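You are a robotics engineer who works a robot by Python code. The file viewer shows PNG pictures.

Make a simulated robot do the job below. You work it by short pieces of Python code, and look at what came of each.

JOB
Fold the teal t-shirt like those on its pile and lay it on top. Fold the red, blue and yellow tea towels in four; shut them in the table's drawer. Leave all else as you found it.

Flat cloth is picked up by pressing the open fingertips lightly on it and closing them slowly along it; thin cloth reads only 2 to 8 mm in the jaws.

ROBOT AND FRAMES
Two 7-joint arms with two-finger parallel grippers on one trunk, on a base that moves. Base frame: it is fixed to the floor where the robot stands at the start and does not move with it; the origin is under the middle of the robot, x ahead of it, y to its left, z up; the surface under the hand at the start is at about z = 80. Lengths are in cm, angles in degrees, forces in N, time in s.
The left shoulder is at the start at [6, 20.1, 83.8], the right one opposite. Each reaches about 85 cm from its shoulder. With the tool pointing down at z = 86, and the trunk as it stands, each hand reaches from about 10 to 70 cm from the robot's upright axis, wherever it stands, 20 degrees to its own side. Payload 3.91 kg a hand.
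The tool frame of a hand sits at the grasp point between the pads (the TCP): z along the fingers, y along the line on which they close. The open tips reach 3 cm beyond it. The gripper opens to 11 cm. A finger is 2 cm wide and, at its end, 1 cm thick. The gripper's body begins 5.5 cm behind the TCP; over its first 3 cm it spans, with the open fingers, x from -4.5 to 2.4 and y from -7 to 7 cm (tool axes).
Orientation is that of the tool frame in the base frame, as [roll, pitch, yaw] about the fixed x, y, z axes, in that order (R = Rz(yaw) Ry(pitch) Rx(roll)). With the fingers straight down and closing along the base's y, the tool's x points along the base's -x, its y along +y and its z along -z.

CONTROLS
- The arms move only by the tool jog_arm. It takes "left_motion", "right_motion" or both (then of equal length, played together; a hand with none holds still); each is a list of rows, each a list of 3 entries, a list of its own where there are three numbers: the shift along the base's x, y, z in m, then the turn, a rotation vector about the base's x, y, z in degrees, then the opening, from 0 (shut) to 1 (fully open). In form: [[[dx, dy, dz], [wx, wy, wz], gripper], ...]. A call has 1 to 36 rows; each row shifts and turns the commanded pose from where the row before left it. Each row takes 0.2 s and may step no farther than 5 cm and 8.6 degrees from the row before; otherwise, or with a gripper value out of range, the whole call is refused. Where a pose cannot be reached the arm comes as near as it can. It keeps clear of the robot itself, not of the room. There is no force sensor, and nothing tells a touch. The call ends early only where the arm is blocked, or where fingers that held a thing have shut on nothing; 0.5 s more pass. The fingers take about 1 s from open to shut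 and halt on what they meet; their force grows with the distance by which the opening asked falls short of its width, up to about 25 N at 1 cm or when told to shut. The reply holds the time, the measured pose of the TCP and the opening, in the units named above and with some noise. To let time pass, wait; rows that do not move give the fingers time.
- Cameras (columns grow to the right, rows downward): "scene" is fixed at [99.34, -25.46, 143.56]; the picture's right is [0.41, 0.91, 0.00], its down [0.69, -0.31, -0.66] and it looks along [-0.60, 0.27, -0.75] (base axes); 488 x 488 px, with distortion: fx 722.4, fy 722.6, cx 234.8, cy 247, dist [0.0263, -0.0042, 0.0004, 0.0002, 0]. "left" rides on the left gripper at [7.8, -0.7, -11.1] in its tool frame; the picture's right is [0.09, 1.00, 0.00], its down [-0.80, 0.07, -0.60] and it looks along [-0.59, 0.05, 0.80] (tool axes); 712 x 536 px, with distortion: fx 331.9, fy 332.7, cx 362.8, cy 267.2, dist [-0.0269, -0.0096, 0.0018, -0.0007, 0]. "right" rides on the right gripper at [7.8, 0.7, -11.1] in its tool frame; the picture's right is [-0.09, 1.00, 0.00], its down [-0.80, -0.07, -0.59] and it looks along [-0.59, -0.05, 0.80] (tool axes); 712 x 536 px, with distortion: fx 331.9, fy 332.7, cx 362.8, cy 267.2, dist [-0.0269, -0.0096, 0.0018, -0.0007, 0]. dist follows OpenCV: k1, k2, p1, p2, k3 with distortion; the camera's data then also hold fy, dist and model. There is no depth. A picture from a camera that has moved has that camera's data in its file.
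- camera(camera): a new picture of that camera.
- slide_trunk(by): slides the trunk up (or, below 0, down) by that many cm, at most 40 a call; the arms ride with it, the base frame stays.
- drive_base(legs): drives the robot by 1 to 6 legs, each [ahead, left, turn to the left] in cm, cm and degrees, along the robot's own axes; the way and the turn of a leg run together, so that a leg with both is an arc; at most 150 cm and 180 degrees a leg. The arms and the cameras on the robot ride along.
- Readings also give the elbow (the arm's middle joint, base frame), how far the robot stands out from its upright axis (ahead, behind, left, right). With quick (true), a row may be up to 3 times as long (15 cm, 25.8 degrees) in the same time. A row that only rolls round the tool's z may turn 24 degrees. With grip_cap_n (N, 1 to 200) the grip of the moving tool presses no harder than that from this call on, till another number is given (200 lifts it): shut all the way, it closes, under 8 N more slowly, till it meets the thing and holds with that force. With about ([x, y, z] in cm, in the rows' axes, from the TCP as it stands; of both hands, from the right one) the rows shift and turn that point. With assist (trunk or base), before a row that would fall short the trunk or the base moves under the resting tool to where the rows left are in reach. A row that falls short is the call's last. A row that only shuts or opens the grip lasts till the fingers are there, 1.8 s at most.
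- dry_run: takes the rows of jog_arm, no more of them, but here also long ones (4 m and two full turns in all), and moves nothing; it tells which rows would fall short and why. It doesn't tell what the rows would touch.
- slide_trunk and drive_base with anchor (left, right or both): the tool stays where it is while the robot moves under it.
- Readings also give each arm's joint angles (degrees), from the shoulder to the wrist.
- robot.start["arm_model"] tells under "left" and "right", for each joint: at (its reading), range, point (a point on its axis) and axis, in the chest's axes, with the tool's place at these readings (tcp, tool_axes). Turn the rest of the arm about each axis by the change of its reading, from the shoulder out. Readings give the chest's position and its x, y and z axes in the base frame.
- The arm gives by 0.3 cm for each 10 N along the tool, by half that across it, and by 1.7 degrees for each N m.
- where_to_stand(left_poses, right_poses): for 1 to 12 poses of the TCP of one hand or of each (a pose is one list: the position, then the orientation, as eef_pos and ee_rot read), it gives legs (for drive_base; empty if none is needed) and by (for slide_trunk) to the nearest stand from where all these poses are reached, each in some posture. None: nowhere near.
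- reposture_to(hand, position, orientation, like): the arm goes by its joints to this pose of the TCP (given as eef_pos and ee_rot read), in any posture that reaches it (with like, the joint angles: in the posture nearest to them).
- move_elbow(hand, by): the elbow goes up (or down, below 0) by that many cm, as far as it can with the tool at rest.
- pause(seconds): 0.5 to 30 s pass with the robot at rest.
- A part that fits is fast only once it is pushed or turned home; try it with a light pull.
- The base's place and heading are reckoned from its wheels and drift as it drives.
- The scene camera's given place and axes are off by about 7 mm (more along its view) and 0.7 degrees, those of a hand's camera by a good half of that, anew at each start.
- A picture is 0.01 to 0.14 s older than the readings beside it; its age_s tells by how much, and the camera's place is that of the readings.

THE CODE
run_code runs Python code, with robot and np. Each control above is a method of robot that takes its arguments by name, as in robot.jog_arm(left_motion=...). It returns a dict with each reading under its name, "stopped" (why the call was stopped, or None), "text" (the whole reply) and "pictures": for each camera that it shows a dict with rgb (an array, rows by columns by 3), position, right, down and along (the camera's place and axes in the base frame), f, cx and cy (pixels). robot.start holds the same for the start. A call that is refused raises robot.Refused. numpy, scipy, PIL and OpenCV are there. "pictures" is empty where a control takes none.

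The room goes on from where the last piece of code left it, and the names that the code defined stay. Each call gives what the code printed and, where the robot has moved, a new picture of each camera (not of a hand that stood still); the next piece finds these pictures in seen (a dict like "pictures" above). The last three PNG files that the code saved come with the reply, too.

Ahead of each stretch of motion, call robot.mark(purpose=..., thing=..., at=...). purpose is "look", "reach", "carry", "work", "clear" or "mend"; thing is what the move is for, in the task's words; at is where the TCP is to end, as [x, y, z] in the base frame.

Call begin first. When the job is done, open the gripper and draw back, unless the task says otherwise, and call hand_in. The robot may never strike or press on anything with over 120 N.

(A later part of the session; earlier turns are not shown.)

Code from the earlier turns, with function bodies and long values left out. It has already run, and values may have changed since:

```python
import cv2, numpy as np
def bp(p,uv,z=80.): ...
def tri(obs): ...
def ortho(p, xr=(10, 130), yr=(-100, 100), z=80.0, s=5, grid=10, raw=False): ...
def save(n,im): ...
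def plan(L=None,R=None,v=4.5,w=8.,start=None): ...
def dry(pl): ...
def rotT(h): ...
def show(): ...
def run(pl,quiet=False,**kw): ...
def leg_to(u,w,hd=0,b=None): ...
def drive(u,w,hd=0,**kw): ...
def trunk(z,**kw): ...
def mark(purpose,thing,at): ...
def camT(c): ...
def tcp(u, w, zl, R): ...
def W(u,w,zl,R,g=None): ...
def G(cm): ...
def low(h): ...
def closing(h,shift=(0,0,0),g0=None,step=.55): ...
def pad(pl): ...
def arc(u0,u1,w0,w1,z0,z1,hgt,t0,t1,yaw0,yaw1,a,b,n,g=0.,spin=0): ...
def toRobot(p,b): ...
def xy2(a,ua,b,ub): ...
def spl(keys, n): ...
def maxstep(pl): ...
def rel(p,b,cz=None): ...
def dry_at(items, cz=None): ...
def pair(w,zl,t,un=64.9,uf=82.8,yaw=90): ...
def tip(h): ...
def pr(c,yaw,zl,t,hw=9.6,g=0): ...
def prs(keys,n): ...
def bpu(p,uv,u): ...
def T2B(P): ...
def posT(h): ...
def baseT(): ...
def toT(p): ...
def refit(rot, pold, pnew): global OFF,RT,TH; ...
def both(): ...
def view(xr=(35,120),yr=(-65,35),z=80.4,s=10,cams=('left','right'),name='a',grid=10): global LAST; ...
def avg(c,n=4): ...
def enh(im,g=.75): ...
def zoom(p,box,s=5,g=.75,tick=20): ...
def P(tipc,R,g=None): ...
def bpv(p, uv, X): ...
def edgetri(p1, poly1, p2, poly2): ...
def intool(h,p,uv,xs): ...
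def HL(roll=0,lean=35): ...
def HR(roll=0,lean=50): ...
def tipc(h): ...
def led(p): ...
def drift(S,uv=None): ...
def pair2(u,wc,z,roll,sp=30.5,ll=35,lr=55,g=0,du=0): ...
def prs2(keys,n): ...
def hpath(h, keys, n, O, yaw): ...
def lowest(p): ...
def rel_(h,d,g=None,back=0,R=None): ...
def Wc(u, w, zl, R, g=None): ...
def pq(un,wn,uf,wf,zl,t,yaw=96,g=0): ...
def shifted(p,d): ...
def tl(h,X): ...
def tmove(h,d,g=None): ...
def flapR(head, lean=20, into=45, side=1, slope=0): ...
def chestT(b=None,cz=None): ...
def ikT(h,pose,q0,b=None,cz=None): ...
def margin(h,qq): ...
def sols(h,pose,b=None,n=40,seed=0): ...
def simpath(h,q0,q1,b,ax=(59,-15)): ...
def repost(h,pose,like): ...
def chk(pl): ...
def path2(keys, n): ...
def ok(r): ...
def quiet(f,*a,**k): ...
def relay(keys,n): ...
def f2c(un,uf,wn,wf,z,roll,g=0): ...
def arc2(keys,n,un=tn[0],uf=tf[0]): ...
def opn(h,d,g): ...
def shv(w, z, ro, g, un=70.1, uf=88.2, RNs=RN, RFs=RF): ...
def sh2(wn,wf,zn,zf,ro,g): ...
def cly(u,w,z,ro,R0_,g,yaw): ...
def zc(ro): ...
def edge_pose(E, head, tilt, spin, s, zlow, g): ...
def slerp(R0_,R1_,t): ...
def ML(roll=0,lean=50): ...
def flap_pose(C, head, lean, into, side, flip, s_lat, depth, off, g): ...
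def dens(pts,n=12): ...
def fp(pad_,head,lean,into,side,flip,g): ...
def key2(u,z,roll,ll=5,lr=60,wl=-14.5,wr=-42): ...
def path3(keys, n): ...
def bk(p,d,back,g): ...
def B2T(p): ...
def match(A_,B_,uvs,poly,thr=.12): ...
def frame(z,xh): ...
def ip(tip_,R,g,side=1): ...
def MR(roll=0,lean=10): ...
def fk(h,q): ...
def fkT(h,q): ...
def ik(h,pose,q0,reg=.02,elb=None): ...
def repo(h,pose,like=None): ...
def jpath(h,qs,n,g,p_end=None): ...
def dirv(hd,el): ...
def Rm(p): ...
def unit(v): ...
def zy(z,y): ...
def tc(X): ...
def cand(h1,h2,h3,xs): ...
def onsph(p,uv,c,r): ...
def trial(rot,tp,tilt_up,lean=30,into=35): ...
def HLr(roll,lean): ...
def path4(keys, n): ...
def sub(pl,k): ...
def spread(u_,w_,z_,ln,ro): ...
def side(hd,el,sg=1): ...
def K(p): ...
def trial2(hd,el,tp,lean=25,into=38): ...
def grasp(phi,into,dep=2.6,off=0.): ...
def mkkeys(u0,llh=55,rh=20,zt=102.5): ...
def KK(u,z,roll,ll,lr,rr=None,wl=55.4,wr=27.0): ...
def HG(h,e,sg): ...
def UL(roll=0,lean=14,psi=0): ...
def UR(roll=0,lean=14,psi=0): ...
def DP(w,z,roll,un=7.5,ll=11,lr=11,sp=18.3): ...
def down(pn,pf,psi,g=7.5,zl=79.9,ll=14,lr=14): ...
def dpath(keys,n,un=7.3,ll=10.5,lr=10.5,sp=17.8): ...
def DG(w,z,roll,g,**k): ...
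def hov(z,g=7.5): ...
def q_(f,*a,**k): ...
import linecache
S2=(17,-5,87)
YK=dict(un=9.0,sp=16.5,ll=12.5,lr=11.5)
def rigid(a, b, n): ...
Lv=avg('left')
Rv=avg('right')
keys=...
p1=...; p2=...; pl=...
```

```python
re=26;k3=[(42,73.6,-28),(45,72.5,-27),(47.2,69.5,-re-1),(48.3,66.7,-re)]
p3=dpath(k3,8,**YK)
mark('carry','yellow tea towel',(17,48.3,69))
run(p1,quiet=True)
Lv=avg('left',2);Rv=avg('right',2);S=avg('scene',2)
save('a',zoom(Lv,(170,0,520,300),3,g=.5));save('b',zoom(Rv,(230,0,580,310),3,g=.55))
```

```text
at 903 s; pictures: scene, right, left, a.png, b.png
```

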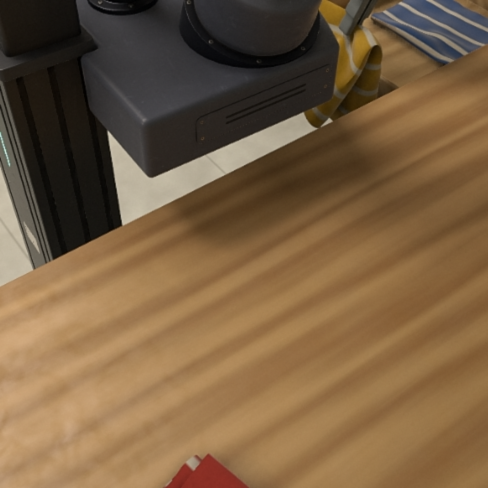

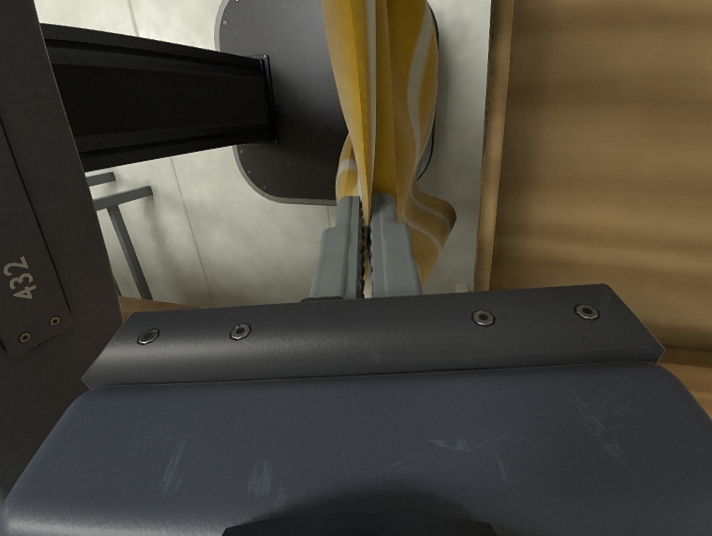

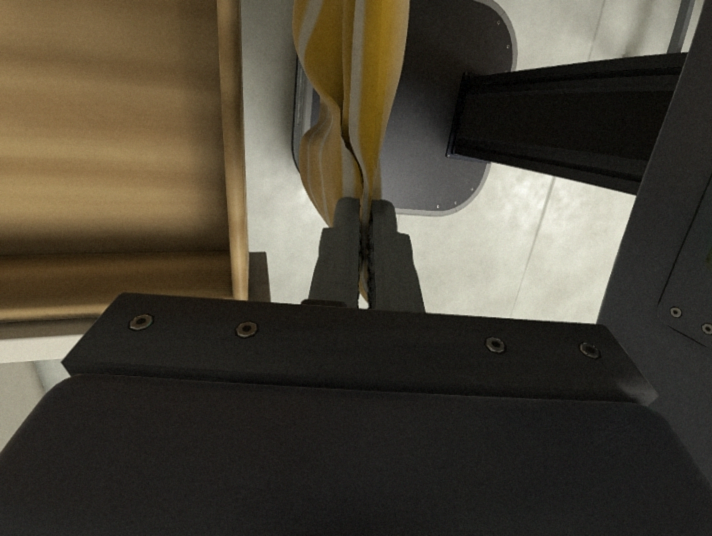

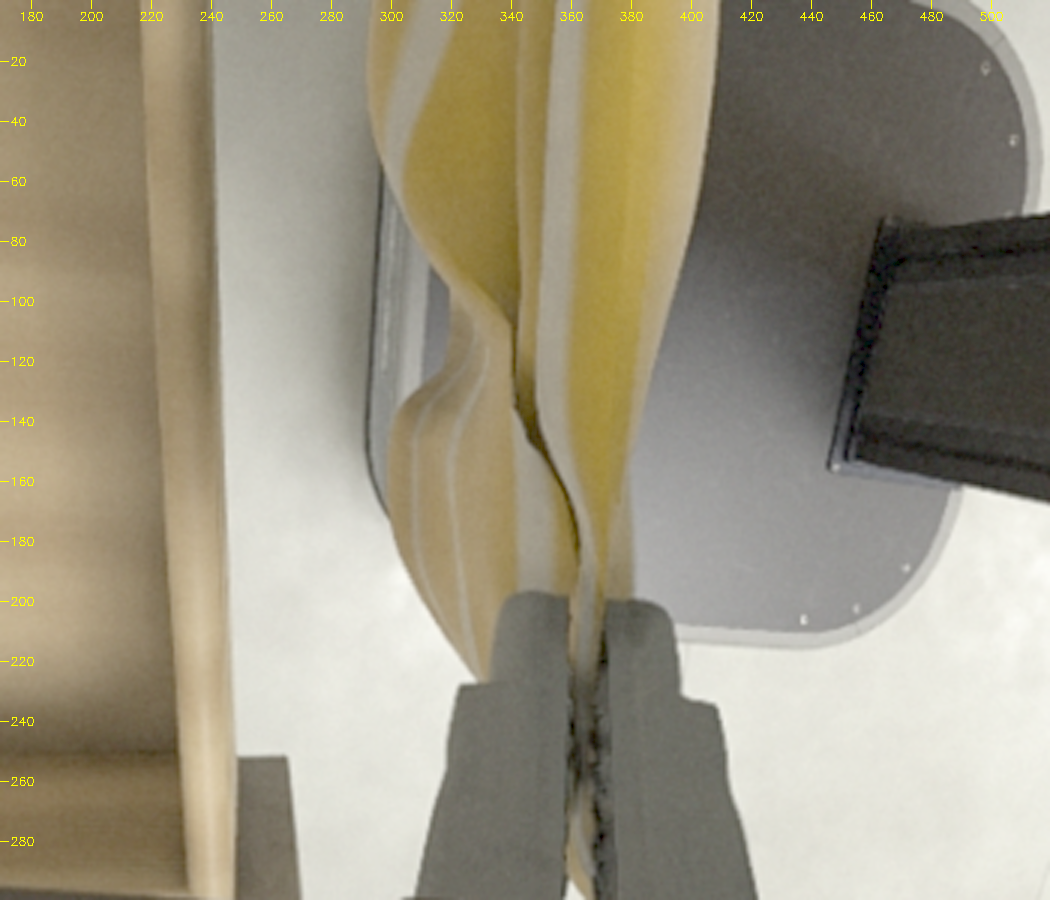

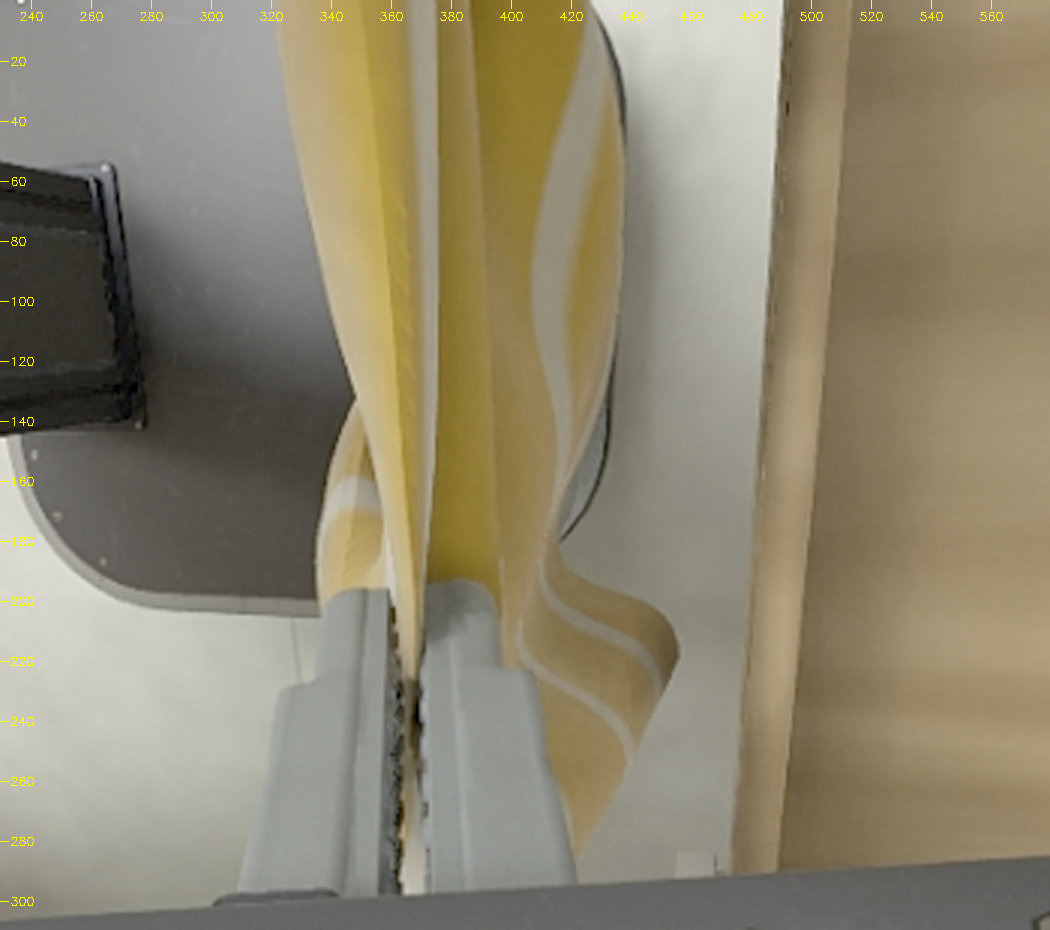

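```python
run(p2,quiet=True)
Lv=avg('left',2);Rv=avg('right',2);S=avg('scene',4)
save('a',cv2.resize(S['rgb'][0:140,300:488],None,fx=5,fy=5,interpolation=cv2.INTER_CUBIC))
```

```text
at 906 s; pictures: scene, right, left, a.png
```

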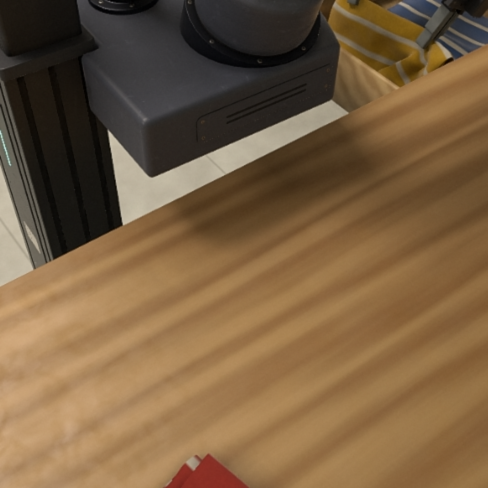

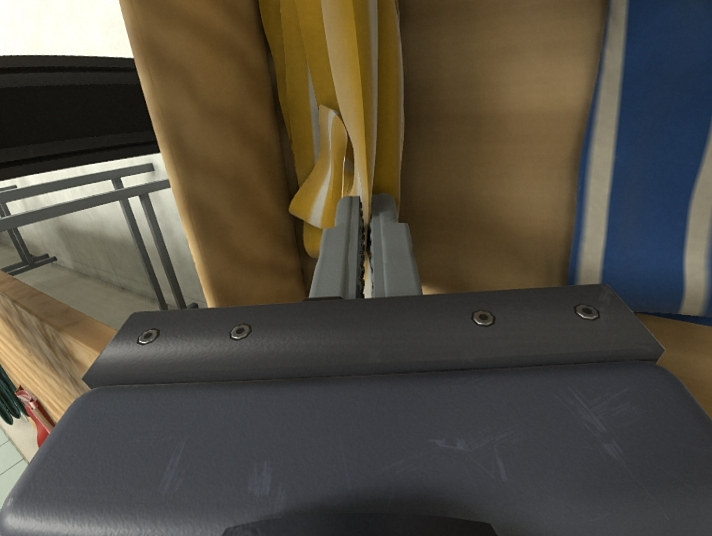

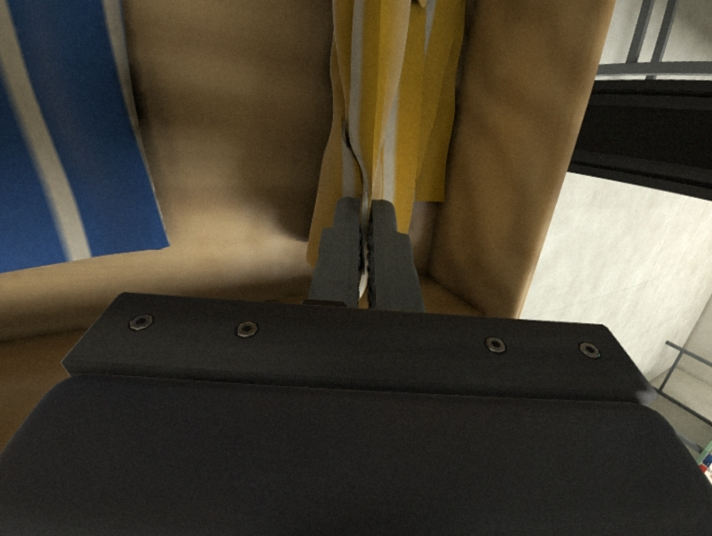

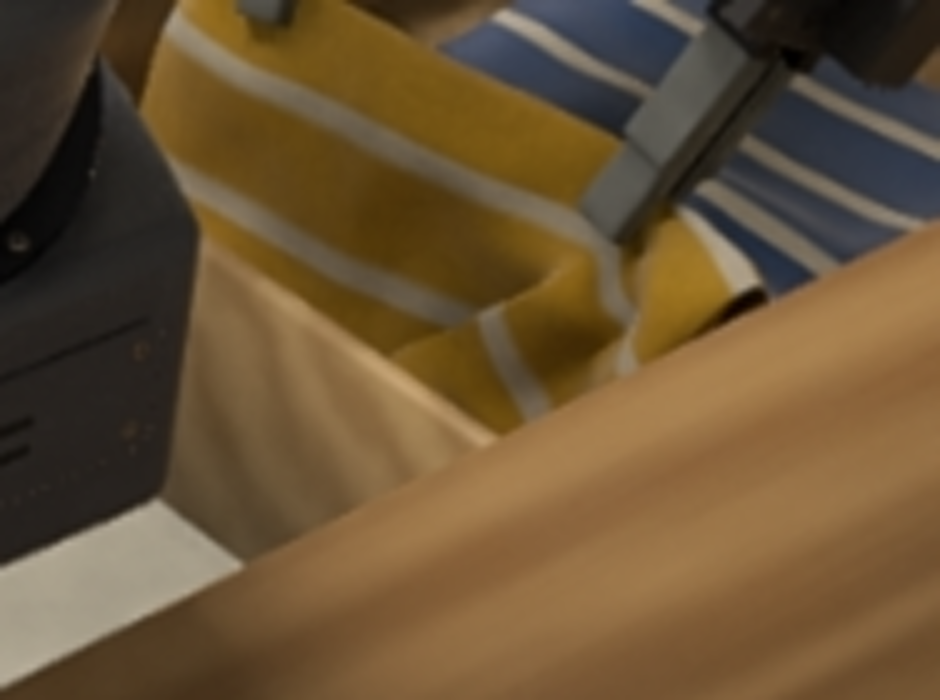

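```python
run(p3)
Lv=avg('left');Rv=avg('right')
save('a',enh(ortho(Lv,(-3,22),(26,56),65.5,24,5)));save('b',enh(ortho(Rv,(12,37),(26,56),65.5,24,5)))
```

```text
left [ 8.42 49.63 69.31] z [ 0.22 -0.43 -0.88] y [ 0.   -0.9   0.44] open 0.38 q [-0.9, 98.6, -20.4, 33.3, 16.3, 74.1, 92.0]
right [26.09 49.78 69.34] z [-0.2  -0.43 -0.88] y [-0.    0.9  -0.44] open 0.38 q [-5.5, 109.0, -34.2, 14.6, 28.6, 85.1, 93.1]
t 908.1 baseT [16.49 -5.96 86.75] chest z 112.49 stopped None
left err [ 0.07  0.05 -0.02] 0.3
right err [-0.01  0.19 -0.  ] 0.2
at 908 s; pictures: scene, right, left, a.png, b.png
```

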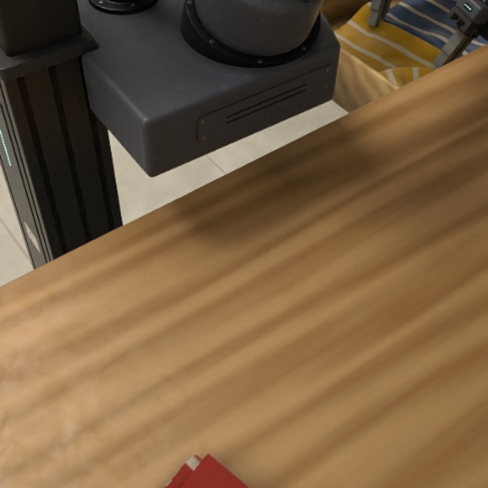

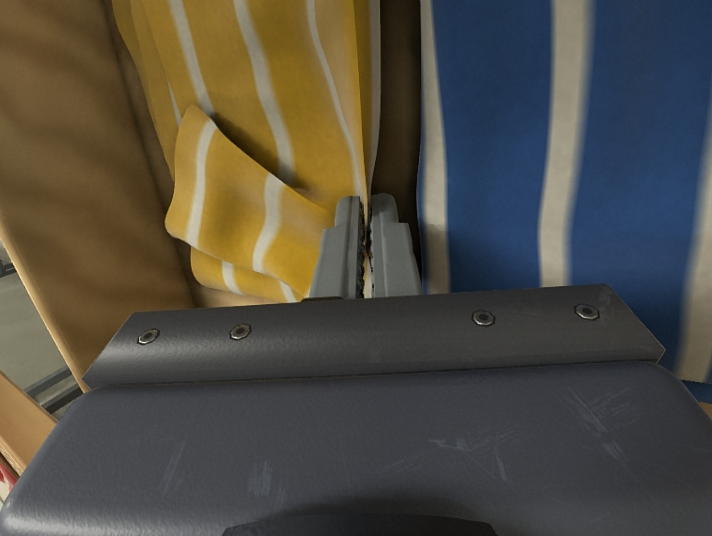

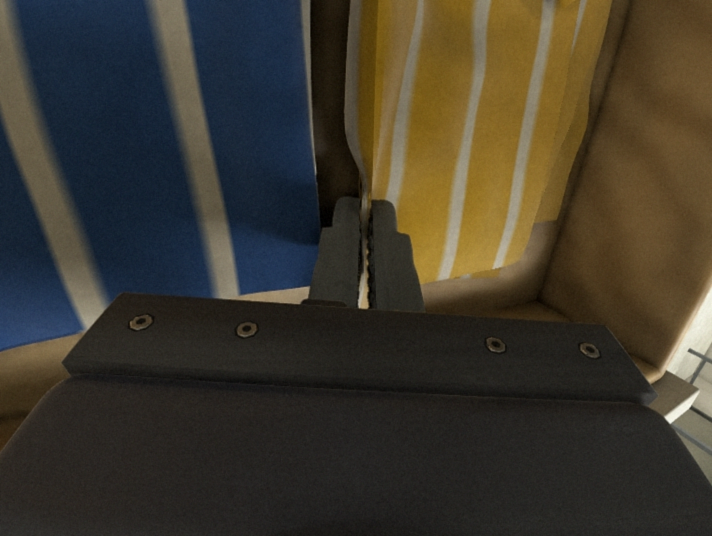

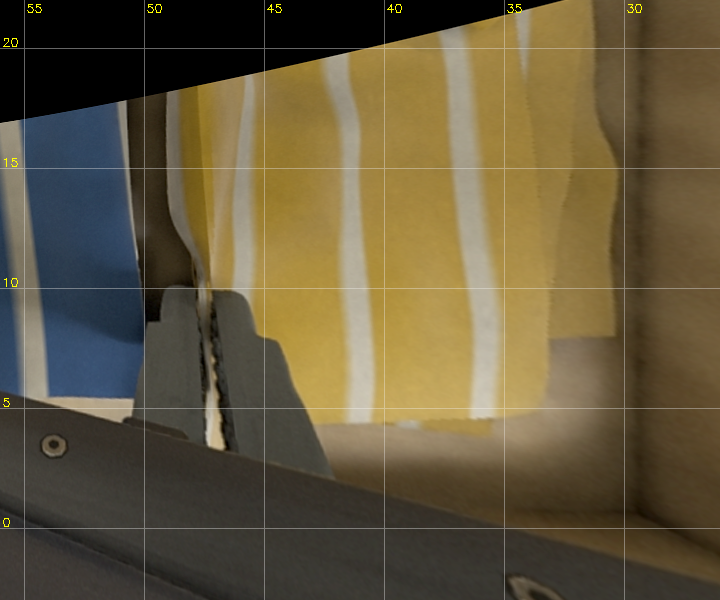

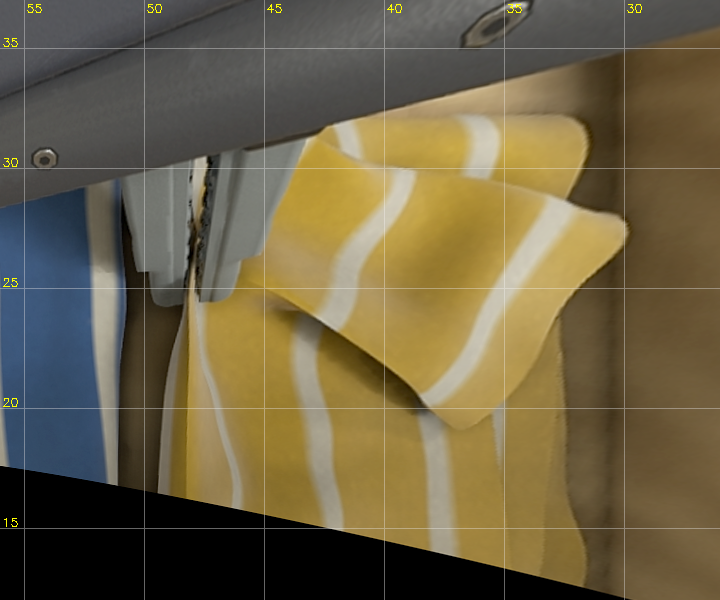

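```python
mark('clear','yellow tea towel',(17,48,83))
ks_=[DG(48.3,66.7,-26,2.2,**YK),DG(50.3,68.1,-20,2.6,**YK),DG(51.8,70.2,-14,2.6,**YK),DG(51.5,75,-6,2.6,**YK),DG(48,81,-3,2.6,**YK)]
pl=plan([k[0] for k in ks_],[k[1] for k in ks_],v=[1,1.2,1.6,3,4]);r=dry(pl)
if ok(r):
    run(pl)
    Lv=avg('left');Rv=avg('right')
    save('a',enh(ortho(Lv,(-3,37),(25,63),65.5,18,5)));save('b',enh(ortho(Rv,(-3,37),(25,63),65.5,18,5)))
```

```text
dry 9 rows step 1 : every row is in reach
left [ 8.38 48.05 83.92] z [ 0.22 -0.05 -0.98] y [ 0.   -1.    0.05] open 2.59 q [-14.2, 63.4, -19.9, 83.8, 17.1, 38.1, 84.8]
right [26.02 48.22 83.99] z [-0.2  -0.04 -0.98] y [ 0.    1.   -0.04] open 2.55 q [-27.4, 71.5, -33.5, 77.4, 34.5, 45.7, 74.8]
t 910.9 baseT [16.49 -5.96 86.75] chest z 112.52 stopped None
left err [ 0.03 -0.1  -0.  ] 0.3
right err [-0.07  0.07  0.05] 0.5
at 911 s; pictures: scene, right, left, a.png, b.png
```

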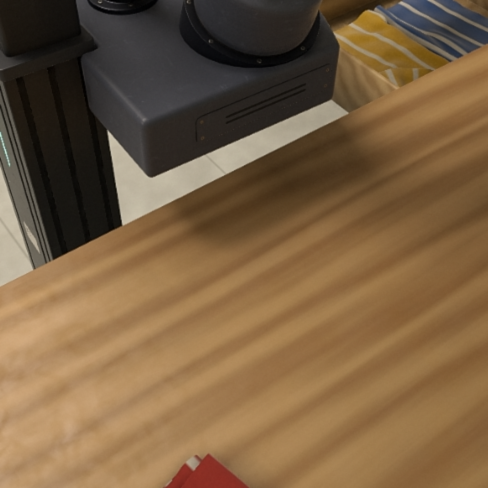

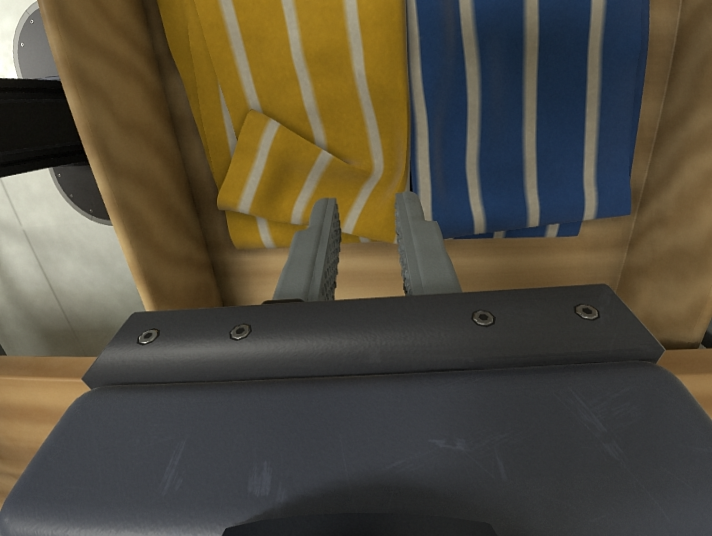

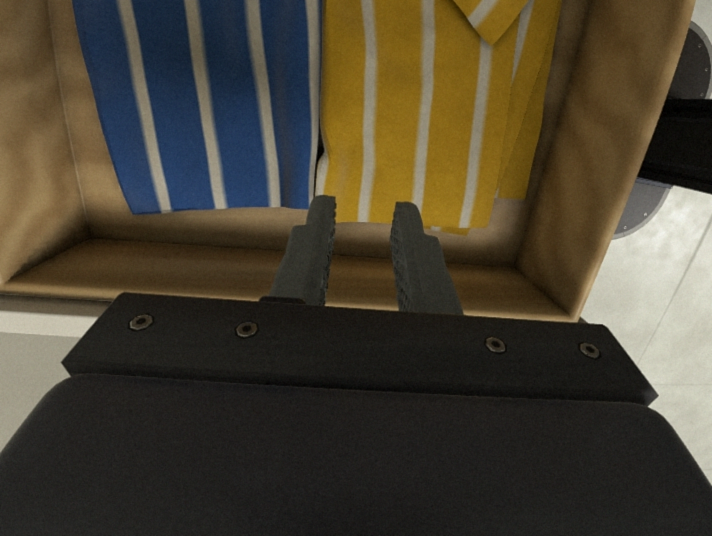

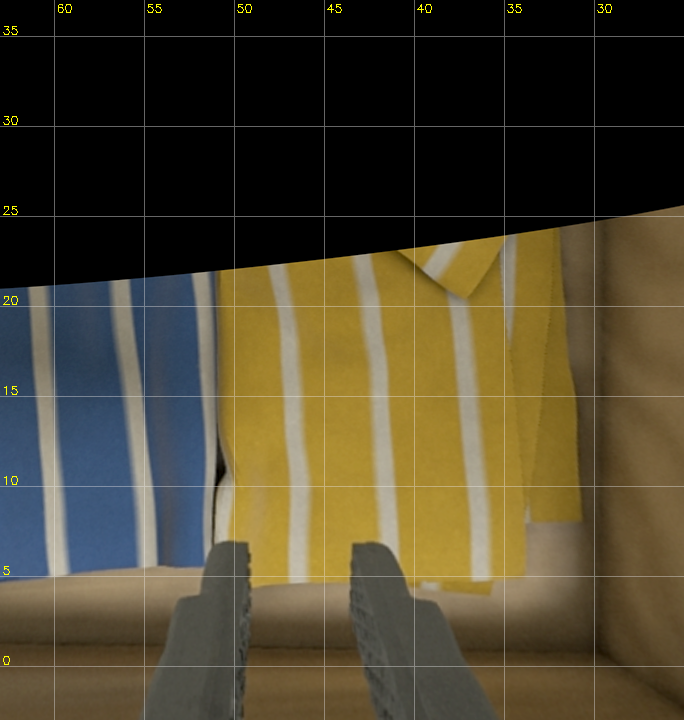

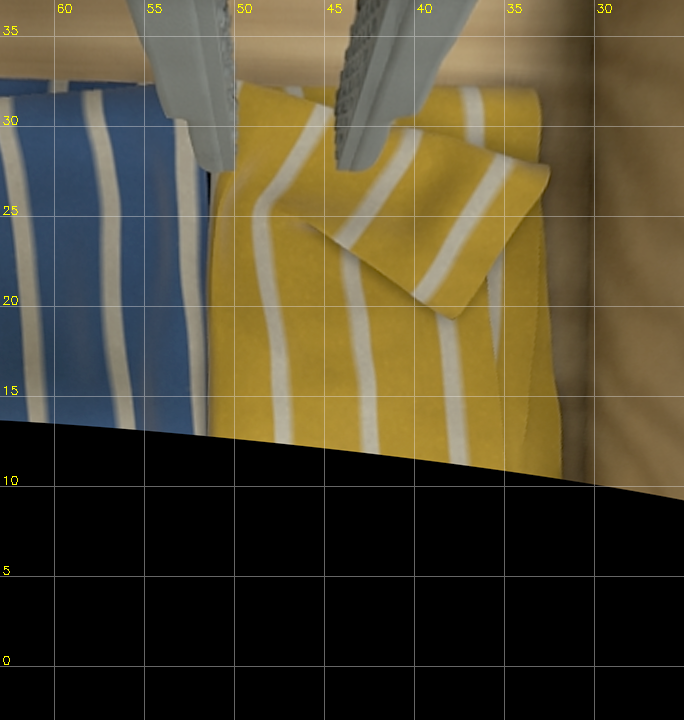

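```python
Lv=avg('left',6);Rv=avg('right',6);S=avg('scene',6)
save('a',zoom(Lv,(420,0,580,80),6,g=.7));save('b',zoom(Rv,(170,60,420,270),4,g=.7))
```

```text
at 911 s; pictures: a.png, b.png
```

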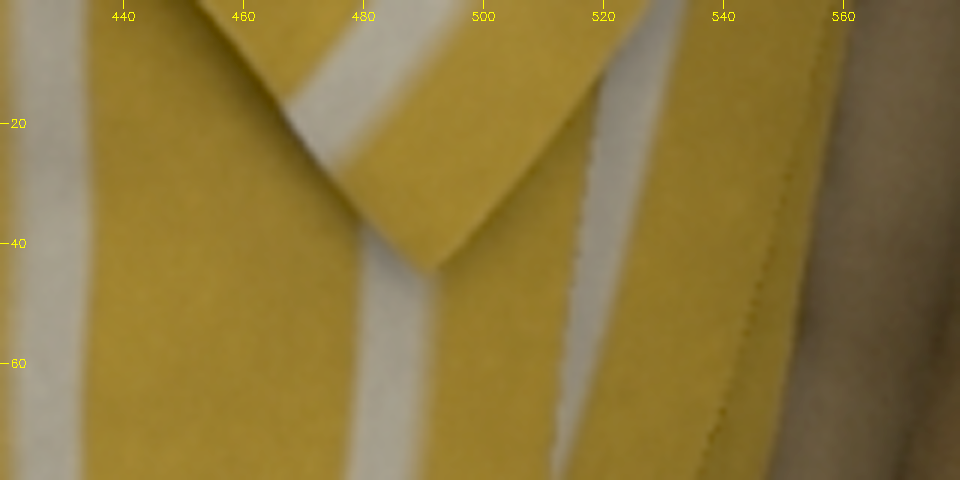

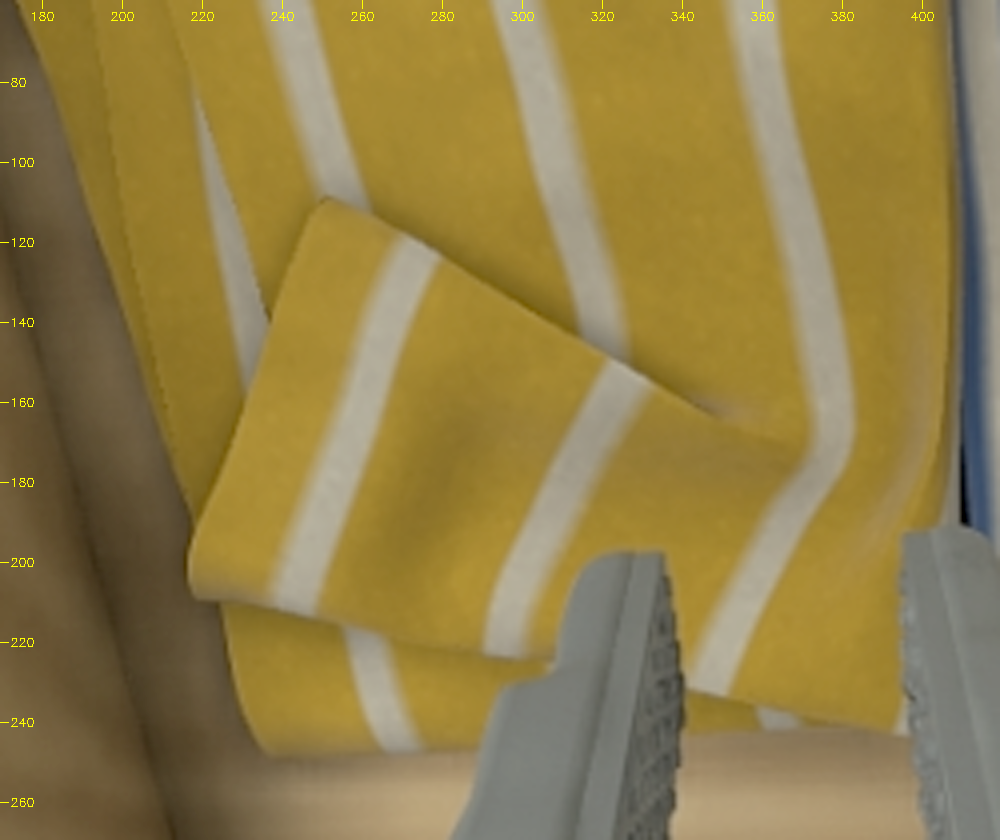

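```python
print('nose',tri([(Lv,(491,45)),(Rv,(251,109))]))
print('stripe at nose',tri([(Lv,(471.5,23)),(Rv,(274,121))]))
print('top edge/stripe crossing',tri([(Lv,(512,80)),(Rv,(217.5,80))]))
for z_ in (66,67,68,69): print(z_,bp(Rv,[(251,109),(274,121),(326,152),(218,205),(243,211),(296,223),(233,246),(377,172)],z_).round(1).tolist())
print(Lv['position'],Rv['position'])
```

```text
nose (array([19.41, 39.23, 70.  ]), array([0.3, 0.3]))
stripe at nose (array([20.41, 41.02, 70.51]), array([0.26, 0.26]))
top edge/stripe crossing (array([17.32, 37.46, 70.68]), array([0.3, 0.3]))
66 [[19.3, 38.0, 66.0], [20.4, 39.9, 66.0], [23.3, 44.0, 66.0], [27.3, 32.9, 66.0], [28.1, 35.2, 66.0], [29.6, 40.2, 66.0], [31.6, 33.3, 66.0], [25.4, 48.4, 66.0]]
67 [[19.3, 38.4, 67.0], [20.4, 40.2, 67.0], [23.2, 44.2, 67.0], [27.1, 33.4, 67.0], [27.8, 35.7, 67.0], [29.3, 40.5, 67.0], [31.2, 33.8, 67.0], [25.2, 48.4, 67.0]]
68 [[19.4, 38.8, 68.0], [20.4, 40.5, 68.0], [23.2, 44.4, 68.0], [26.8, 34.0, 68.0], [27.6, 36.2, 68.0], [29.0, 40.8, 68.0], [30.8, 34.3, 68.0], [25.1, 48.5, 68.0]]
69 [[19.4, 39.2, 69.0], [20.4, 40.8, 69.0], [23.1, 44.6, 69.0], [26.6, 34.5, 69.0], [27.3, 36.6, 69.0], [28.7, 41.1, 69.0], [30.5, 34.9, 69.0], [24.9, 48.5, 69.0]]
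[13.6278602  49.35300073 96.57      ] [20.543159   49.51156487 96.51      ]
at 911 s; pictures: none, as the robot has not moved
```

```python
RB=UR(-13,0)
def tb(u,w,zl): return P((u,w,zl+np.sin(np.radians(13))*1.0),RB,0)
Lup=P((3,51,88),UL(0,14),G(5))
Rw=[tb(22,41.5,73),tb(21.3,39.3,67.3),tb(21.3,39.3,65.35),tb(24.5,38.6,65.4),tb(27.9,38.7,65.8),tb(28.2,39.2,69),tb(26,43,80)]
Lw=[Lup]*len(Rw)
plb=plan(Lw,Rw,v=[3.5,2.5,.9,.9,.9,2,4]);r=dry(plb);print([lowest(x) for x in plb['right']])
# body corners near the wall
for x in (Rw[2],Rw[4]):
    print(np.round([x[0]+x[1]@np.array([a,b,-5.5]) for a in(-4.5,2.4) for b in(-7,7)],1).tolist())
pnr=np.array([68.5,-31.5,0]);pfr=np.array([86.5,-28.7,0])
def hovr(z,g=6,roll=0): return P(pnr+[0,0,z],UL(roll,14,9),G(g)),P(pfr+[0,0,z],UR(roll,14,9),G(g))
b0=baseT()
for S3 in [(21,-55,50),(21,-50,45),(21,-45,35),(21,-50,35),(21,-45,25),(21,-58,58)]:
  for rl in (0,-20):
    it=[(b0,*DG(48,95,0,5)),(S3,*hovr(94)),(S3,*hovr(80,6,rl)),(S3,*hovr(100))]
    print(S3,rl,q_(dry_at,it)['text'][:260])
```

```text
dry 23 rows step 1 : every row is in reach
[78.7, 76.8, 74.9, 73.0, 71.1, 69.2, 67.3, 66.6, 66.0, 65.3, 65.4, 65.4, 65.4, 65.4, 65.5, 65.6, 65.7, 65.8, 67.4, 69.0, 72.7, 76.3, 80.0]
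[[25.8, 34.4, 75.4], [25.8, 48.0, 72.3], [18.9, 34.4, 75.4], [18.9, 48.0, 72.3]]
[[32.4, 33.8, 75.9], [32.4, 47.4, 72.7], [25.5, 33.8, 75.9], [25.5, 47.4, 72.7]]
(21, -55, 50) 0 every row is in reach
(21, -55, 50) -20 right hand would fall short: row 3, 4 (row 3: joint 4 at its end (1 is at the shoulder); short by 4.3 cm and 6.0 degrees; another posture of the arm reaches the last pose; with assist the robot looks for a place from which the rows are in reach)
(21, -50, 45) 0 every row is in reach
(21, -50, 45) -20 right hand would fall short: row 3 (row 3: joint 4 at its end (1 is at the shoulder); short by 0.8 cm and 1.0 degrees; another posture of the arm reaches the last pose; with assist the robot looks for a place from which the rows are in reach)
(21, -45, 35) 0 every row is in reach
(21, -45, 35) -20 right hand would fall short: row 3 (row 3: joint 4 at its end (1 is at the shoulder); short by 2.0 cm and 3.0 degrees; another posture of the arm reaches the last pose; with assist the robot looks for a place from which the rows are in reach)
(21, -50, 35) 0 right hand would fall short: row 4 (row 4: joint 4 at its end (1 is at the shoulder); short by 1.4 cm and 0.0 degrees; no clear posture reaches the last pose from here; it does with the base 10.0 cm ahead and 0.0 to the left; it does with the tool turned by [2
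(21, -50, 35) -20 right hand would fall short: row 3, 4 (row 3: joint 4 at its end (1 is at the shoulder); short by 11.6 cm and 16.0 degrees; no clear posture reaches the last pose from here; it does with the base 10.0 cm ahead and 0.0 to the left; it does with the tool turned 
(21, -45, 25) 0 left hand would fall short: row 4 (row 4: the arm would meet the other arm; short by 0.7 cm and 0.0 degrees; the last pose is in reach with the trunk moved by -20.0 cm; with assist the robot looks for a place from which the rows are in reach)
right hand would 
(21, -45, 25) -20 left hand would fall short: row 4 (row 4: the arm would meet the other arm; short by 1.9 cm and 2.0 degrees; the last pose is in reach with the trunk moved by -20.0 cm; with assist the robot looks for a place from which the rows are in reach)
right hand would 
(21, -58, 58) 0 every row is in reach
(21, -58, 58) -20 right hand would fall short: row 3 (row 3: joint 4 at its end (1 is at the shoulder); short by 2.4 cm and 3.0 degrees; another posture of the arm reaches the last pose; with assist the robot looks for a place from which the rows are in reach)
at 911 s; pictures: scene
```

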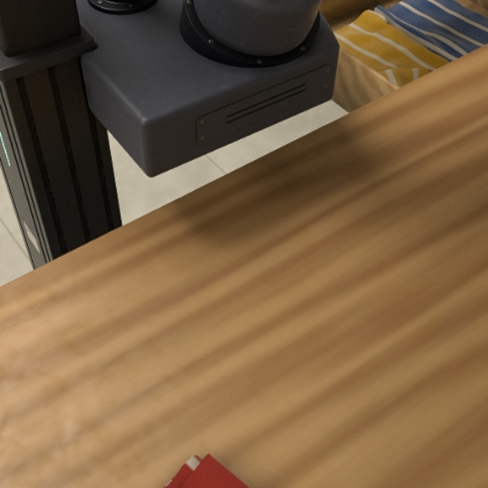

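```python
mark('mend','yellow tea towel',Rw[4][0])
run({h:plb[h][:10] for h in plb},quiet=True);print(low('right'))
R1=avg('right',3);save('a',zoom(R1,(170,40,520,310),3,g=.6))
run({h:plb[h][10:18] for h in plb},quiet=True);print(low('right'))
R2=avg('right',3);save('b',zoom(R2,(170,40,520,310),3,g=.6))
```

```text
65.87
66.03
at 915 s; pictures: scene, right, left, a.png, b.png
```

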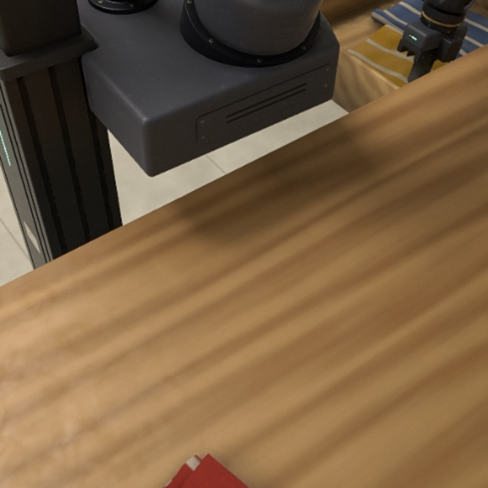

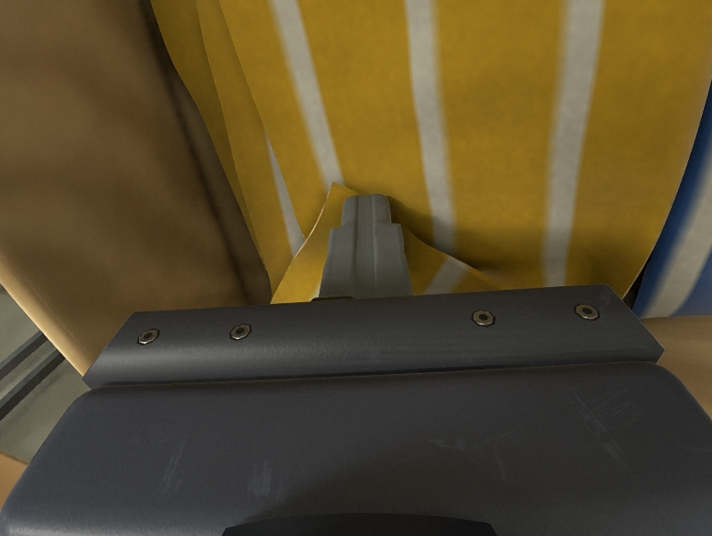

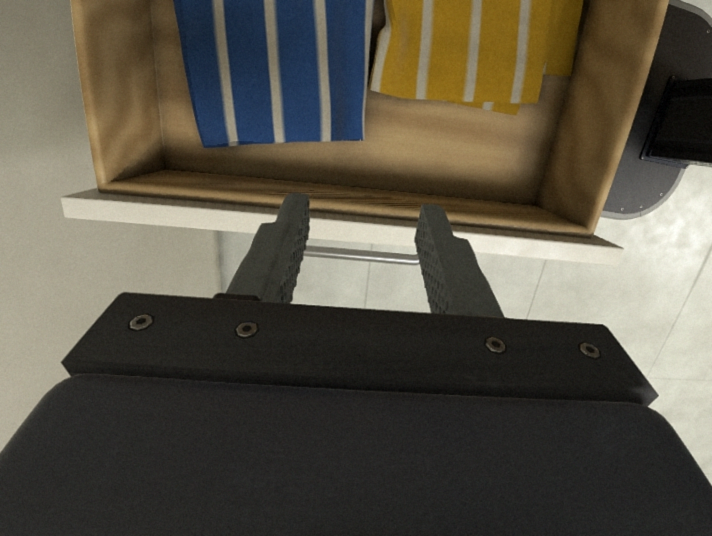

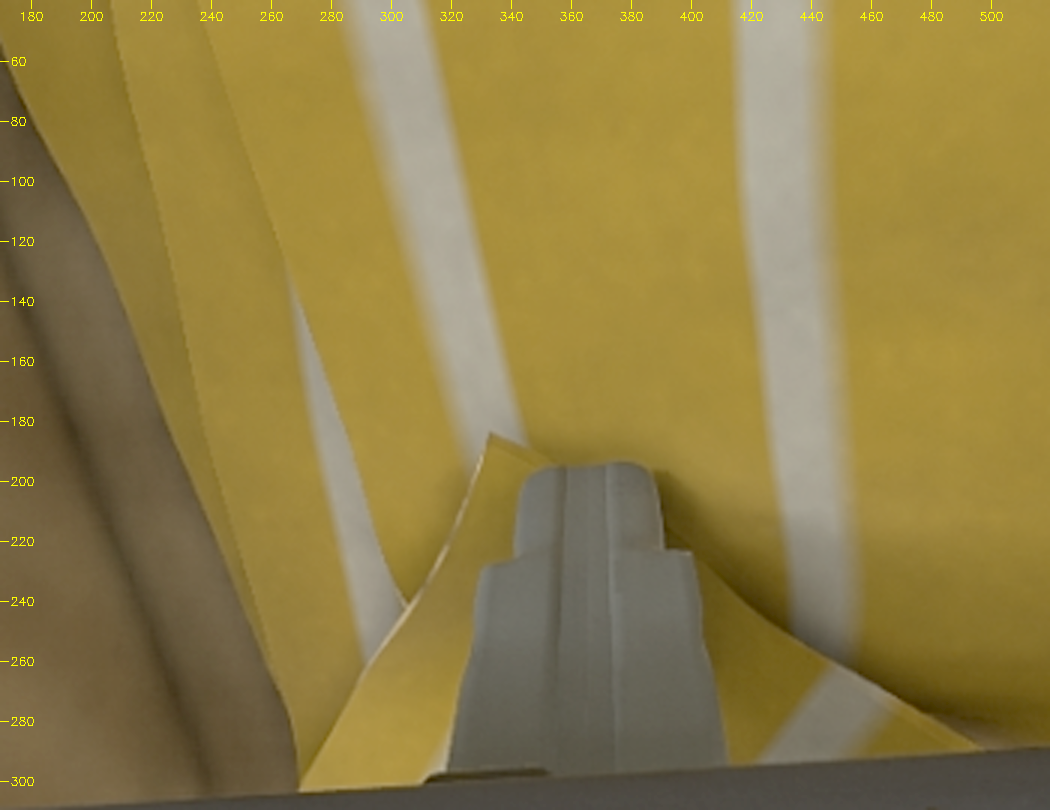

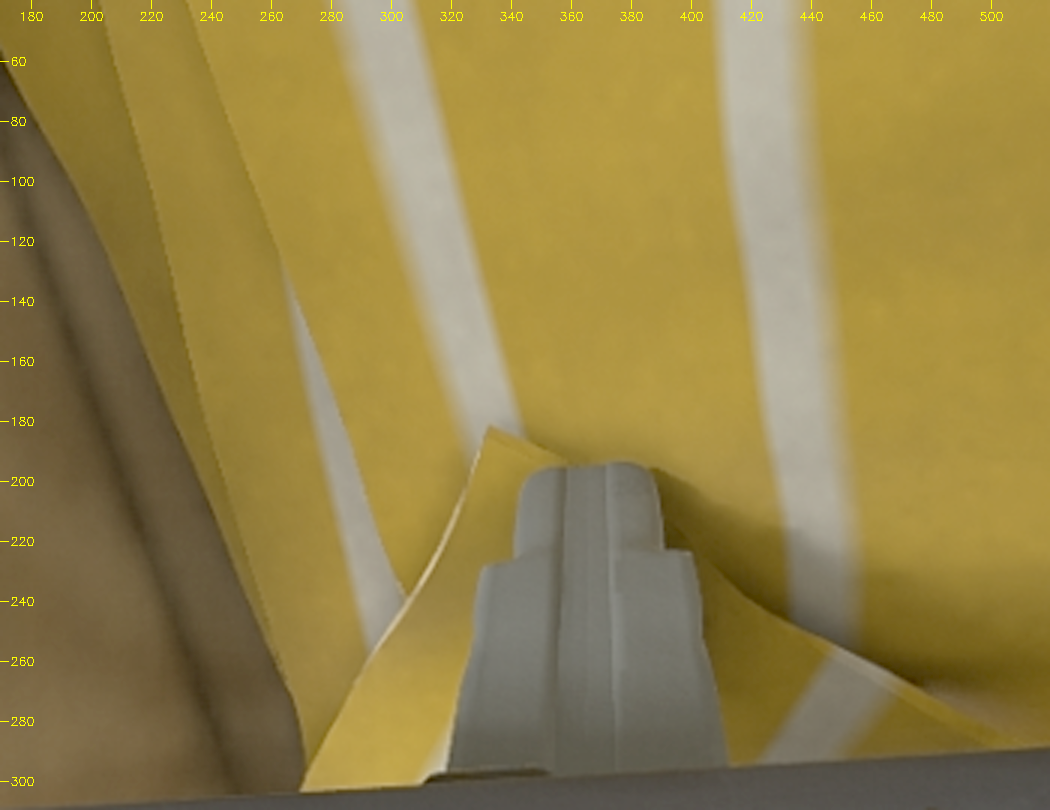

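```python
Lv=avg('left',4);save('a',enh(ortho(Lv,(-3,22),(26,56),65.5,24,5)))
def edgeL(u,w,zl,lean,g):
    R=UL(0,lean);x=R[:,0]*(1 if R[2,0]<0 else -1)
    return P(np.array([u,w,zl])-x,R,G(g))
Lw=[edgeL(11,42,79,25,4.5),edgeL(16,40.3,69,35,4.5),edgeL(16.3,40.2,66.3,35,4.5),edgeL(16.3,40.2,65.3,35,4.5)]
pA=plan(Lw,None,v=[4,3.5,1.5,.5])
pB={'left':[list(edgeL(16.3-7.3*t,40.2,65.3,35-21*t,4.5)) for t in np.linspace(0,1,11)[1:]]}
r=dry({'left':pA['left']+pB['left']});print([lowest(x) for x in pA['left']+pB['left']])
for x in (pA['left'][3],pA['left'][5],pA['left'][-1],pB['left'][4],pB['left'][-1]):
    print(np.round([x[0]+x[1]@np.array([a,0,c]) for a,c in[(-4.5,-5.5),(-4.5,-8.5),(-4.5,-14),(9.8,-10.5)]],1).tolist())
```

```text
dry 22 rows step 1 : every row is in reach
[85.6, 83.4, 81.2, 79.0, 76.5, 74.0, 71.5, 69.0, 67.6, 66.3, 65.8, 65.3, 65.3, 65.3, 65.3, 65.3, 65.3, 65.3, 65.3, 65.3, 65.3, 65.3]
[[4.2, 42.0, 85.2], [3.0, 42.0, 87.9], [0.6, 42.0, 92.9], [15.1, 42.0, 95.8]]
[[6.2, 41.2, 79.6], [4.7, 41.2, 82.2], [2.0, 41.2, 87.0], [16.1, 41.2, 91.1]]
[[8.6, 40.2, 70.3], [6.8, 40.2, 72.7], [3.7, 40.2, 77.2], [17.4, 40.2, 82.6]]
[[5.9, 40.2, 71.6], [4.7, 40.2, 74.3], [2.4, 40.2, 79.3], [16.9, 40.2, 82.1]]
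[[3.5, 40.2, 72.7], [2.8, 40.2, 75.6], [1.5, 40.2, 80.9], [16.2, 40.2, 81.0]]
at 915 s; pictures: scene, a.png
```

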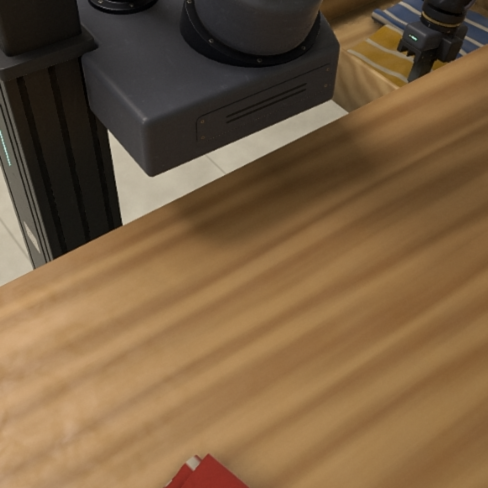

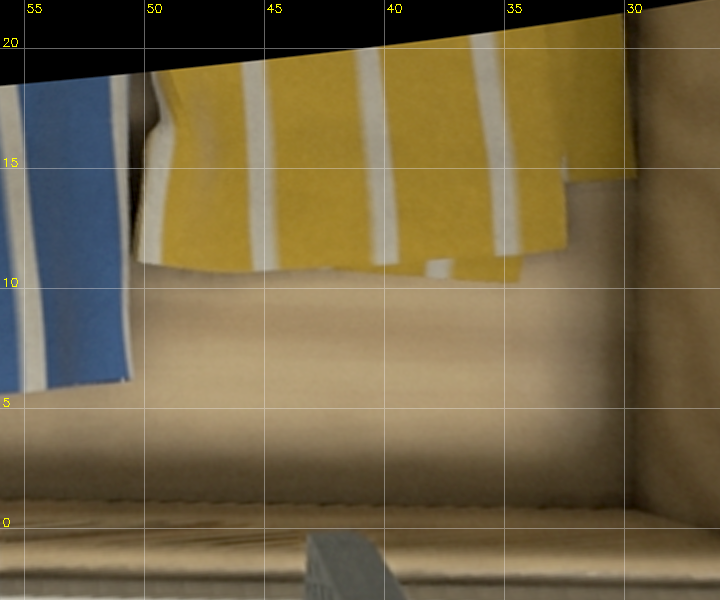

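```python
Lw=[edgeL(11,42,79,26,4.5),edgeL(15.8,40,69,38,4.5),edgeL(16.4,39.7,66.3,38,4.5),edgeL(16.4,39.7,65.3,38,4.5)]
pA=plan(Lw,None,v=[4,3.5,1.5,.5])
pB={'left':[list(edgeL(16.4-7.3*t,39.7+.7*t,65.3,38-23*t,4.5)) for t in np.linspace(0,1,11)[1:]]}
r=dry({'left':pA['left']+pB['left']})
if ok(r):
    mark('mend','yellow tea towel',pB['left'][-1][0])
    run(pA);print(low('left'),low('right'))
    if low('left')>65.36:
        run({'left':pB['left'][:5]});print(low('left'),low('right'))
    R2=avg('right',3);save('b',zoom(R2,(170,40,520,310),3,g=.6))
```

```text
dry 22 rows step 1 : every row is in reach
left [15.29 39.69 68.56] z [ 0.62 -0.   -0.78] y [-0. -1.  0.] open 4.38 q [19.1, 85.1, 12.2, 86.6, 25.9, 13.3, 49.6]
right [27.86 39.45 68.99] z [ 0.   -0.22 -0.98] y [ 0.    0.98 -0.22] open 0.0 q [-26.4, 91.2, -33.5, 76.2, 31.7, 38.8, 80.6]
t 918.0 baseT [16.49 -5.96 86.75] chest z 112.56 stopped None
left err [-0.05 -0.01  0.28] 0.3
65.59 66.06
left [12.45 40.06 68.72] z [ 0.46 -0.   -0.89] y [-0. -1.  0.] open 4.38 q [9.3, 80.8, 2.1, 89.0, 27.9, 11.2, 56.5]
right [27.89 39.46 68.95] z [ 0.   -0.22 -0.98] y [ 0.    0.98 -0.22] open 0.0 q [-26.3, 91.2, -33.5, 76.2, 31.7, 38.8, 80.6]
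t 919.5 baseT [16.49 -5.96 86.75] chest z 112.53 stopped None
left err [0.14 0.01 0.29] 0.8
65.6 66.02
at 919 s; pictures: scene, left, b.png
```

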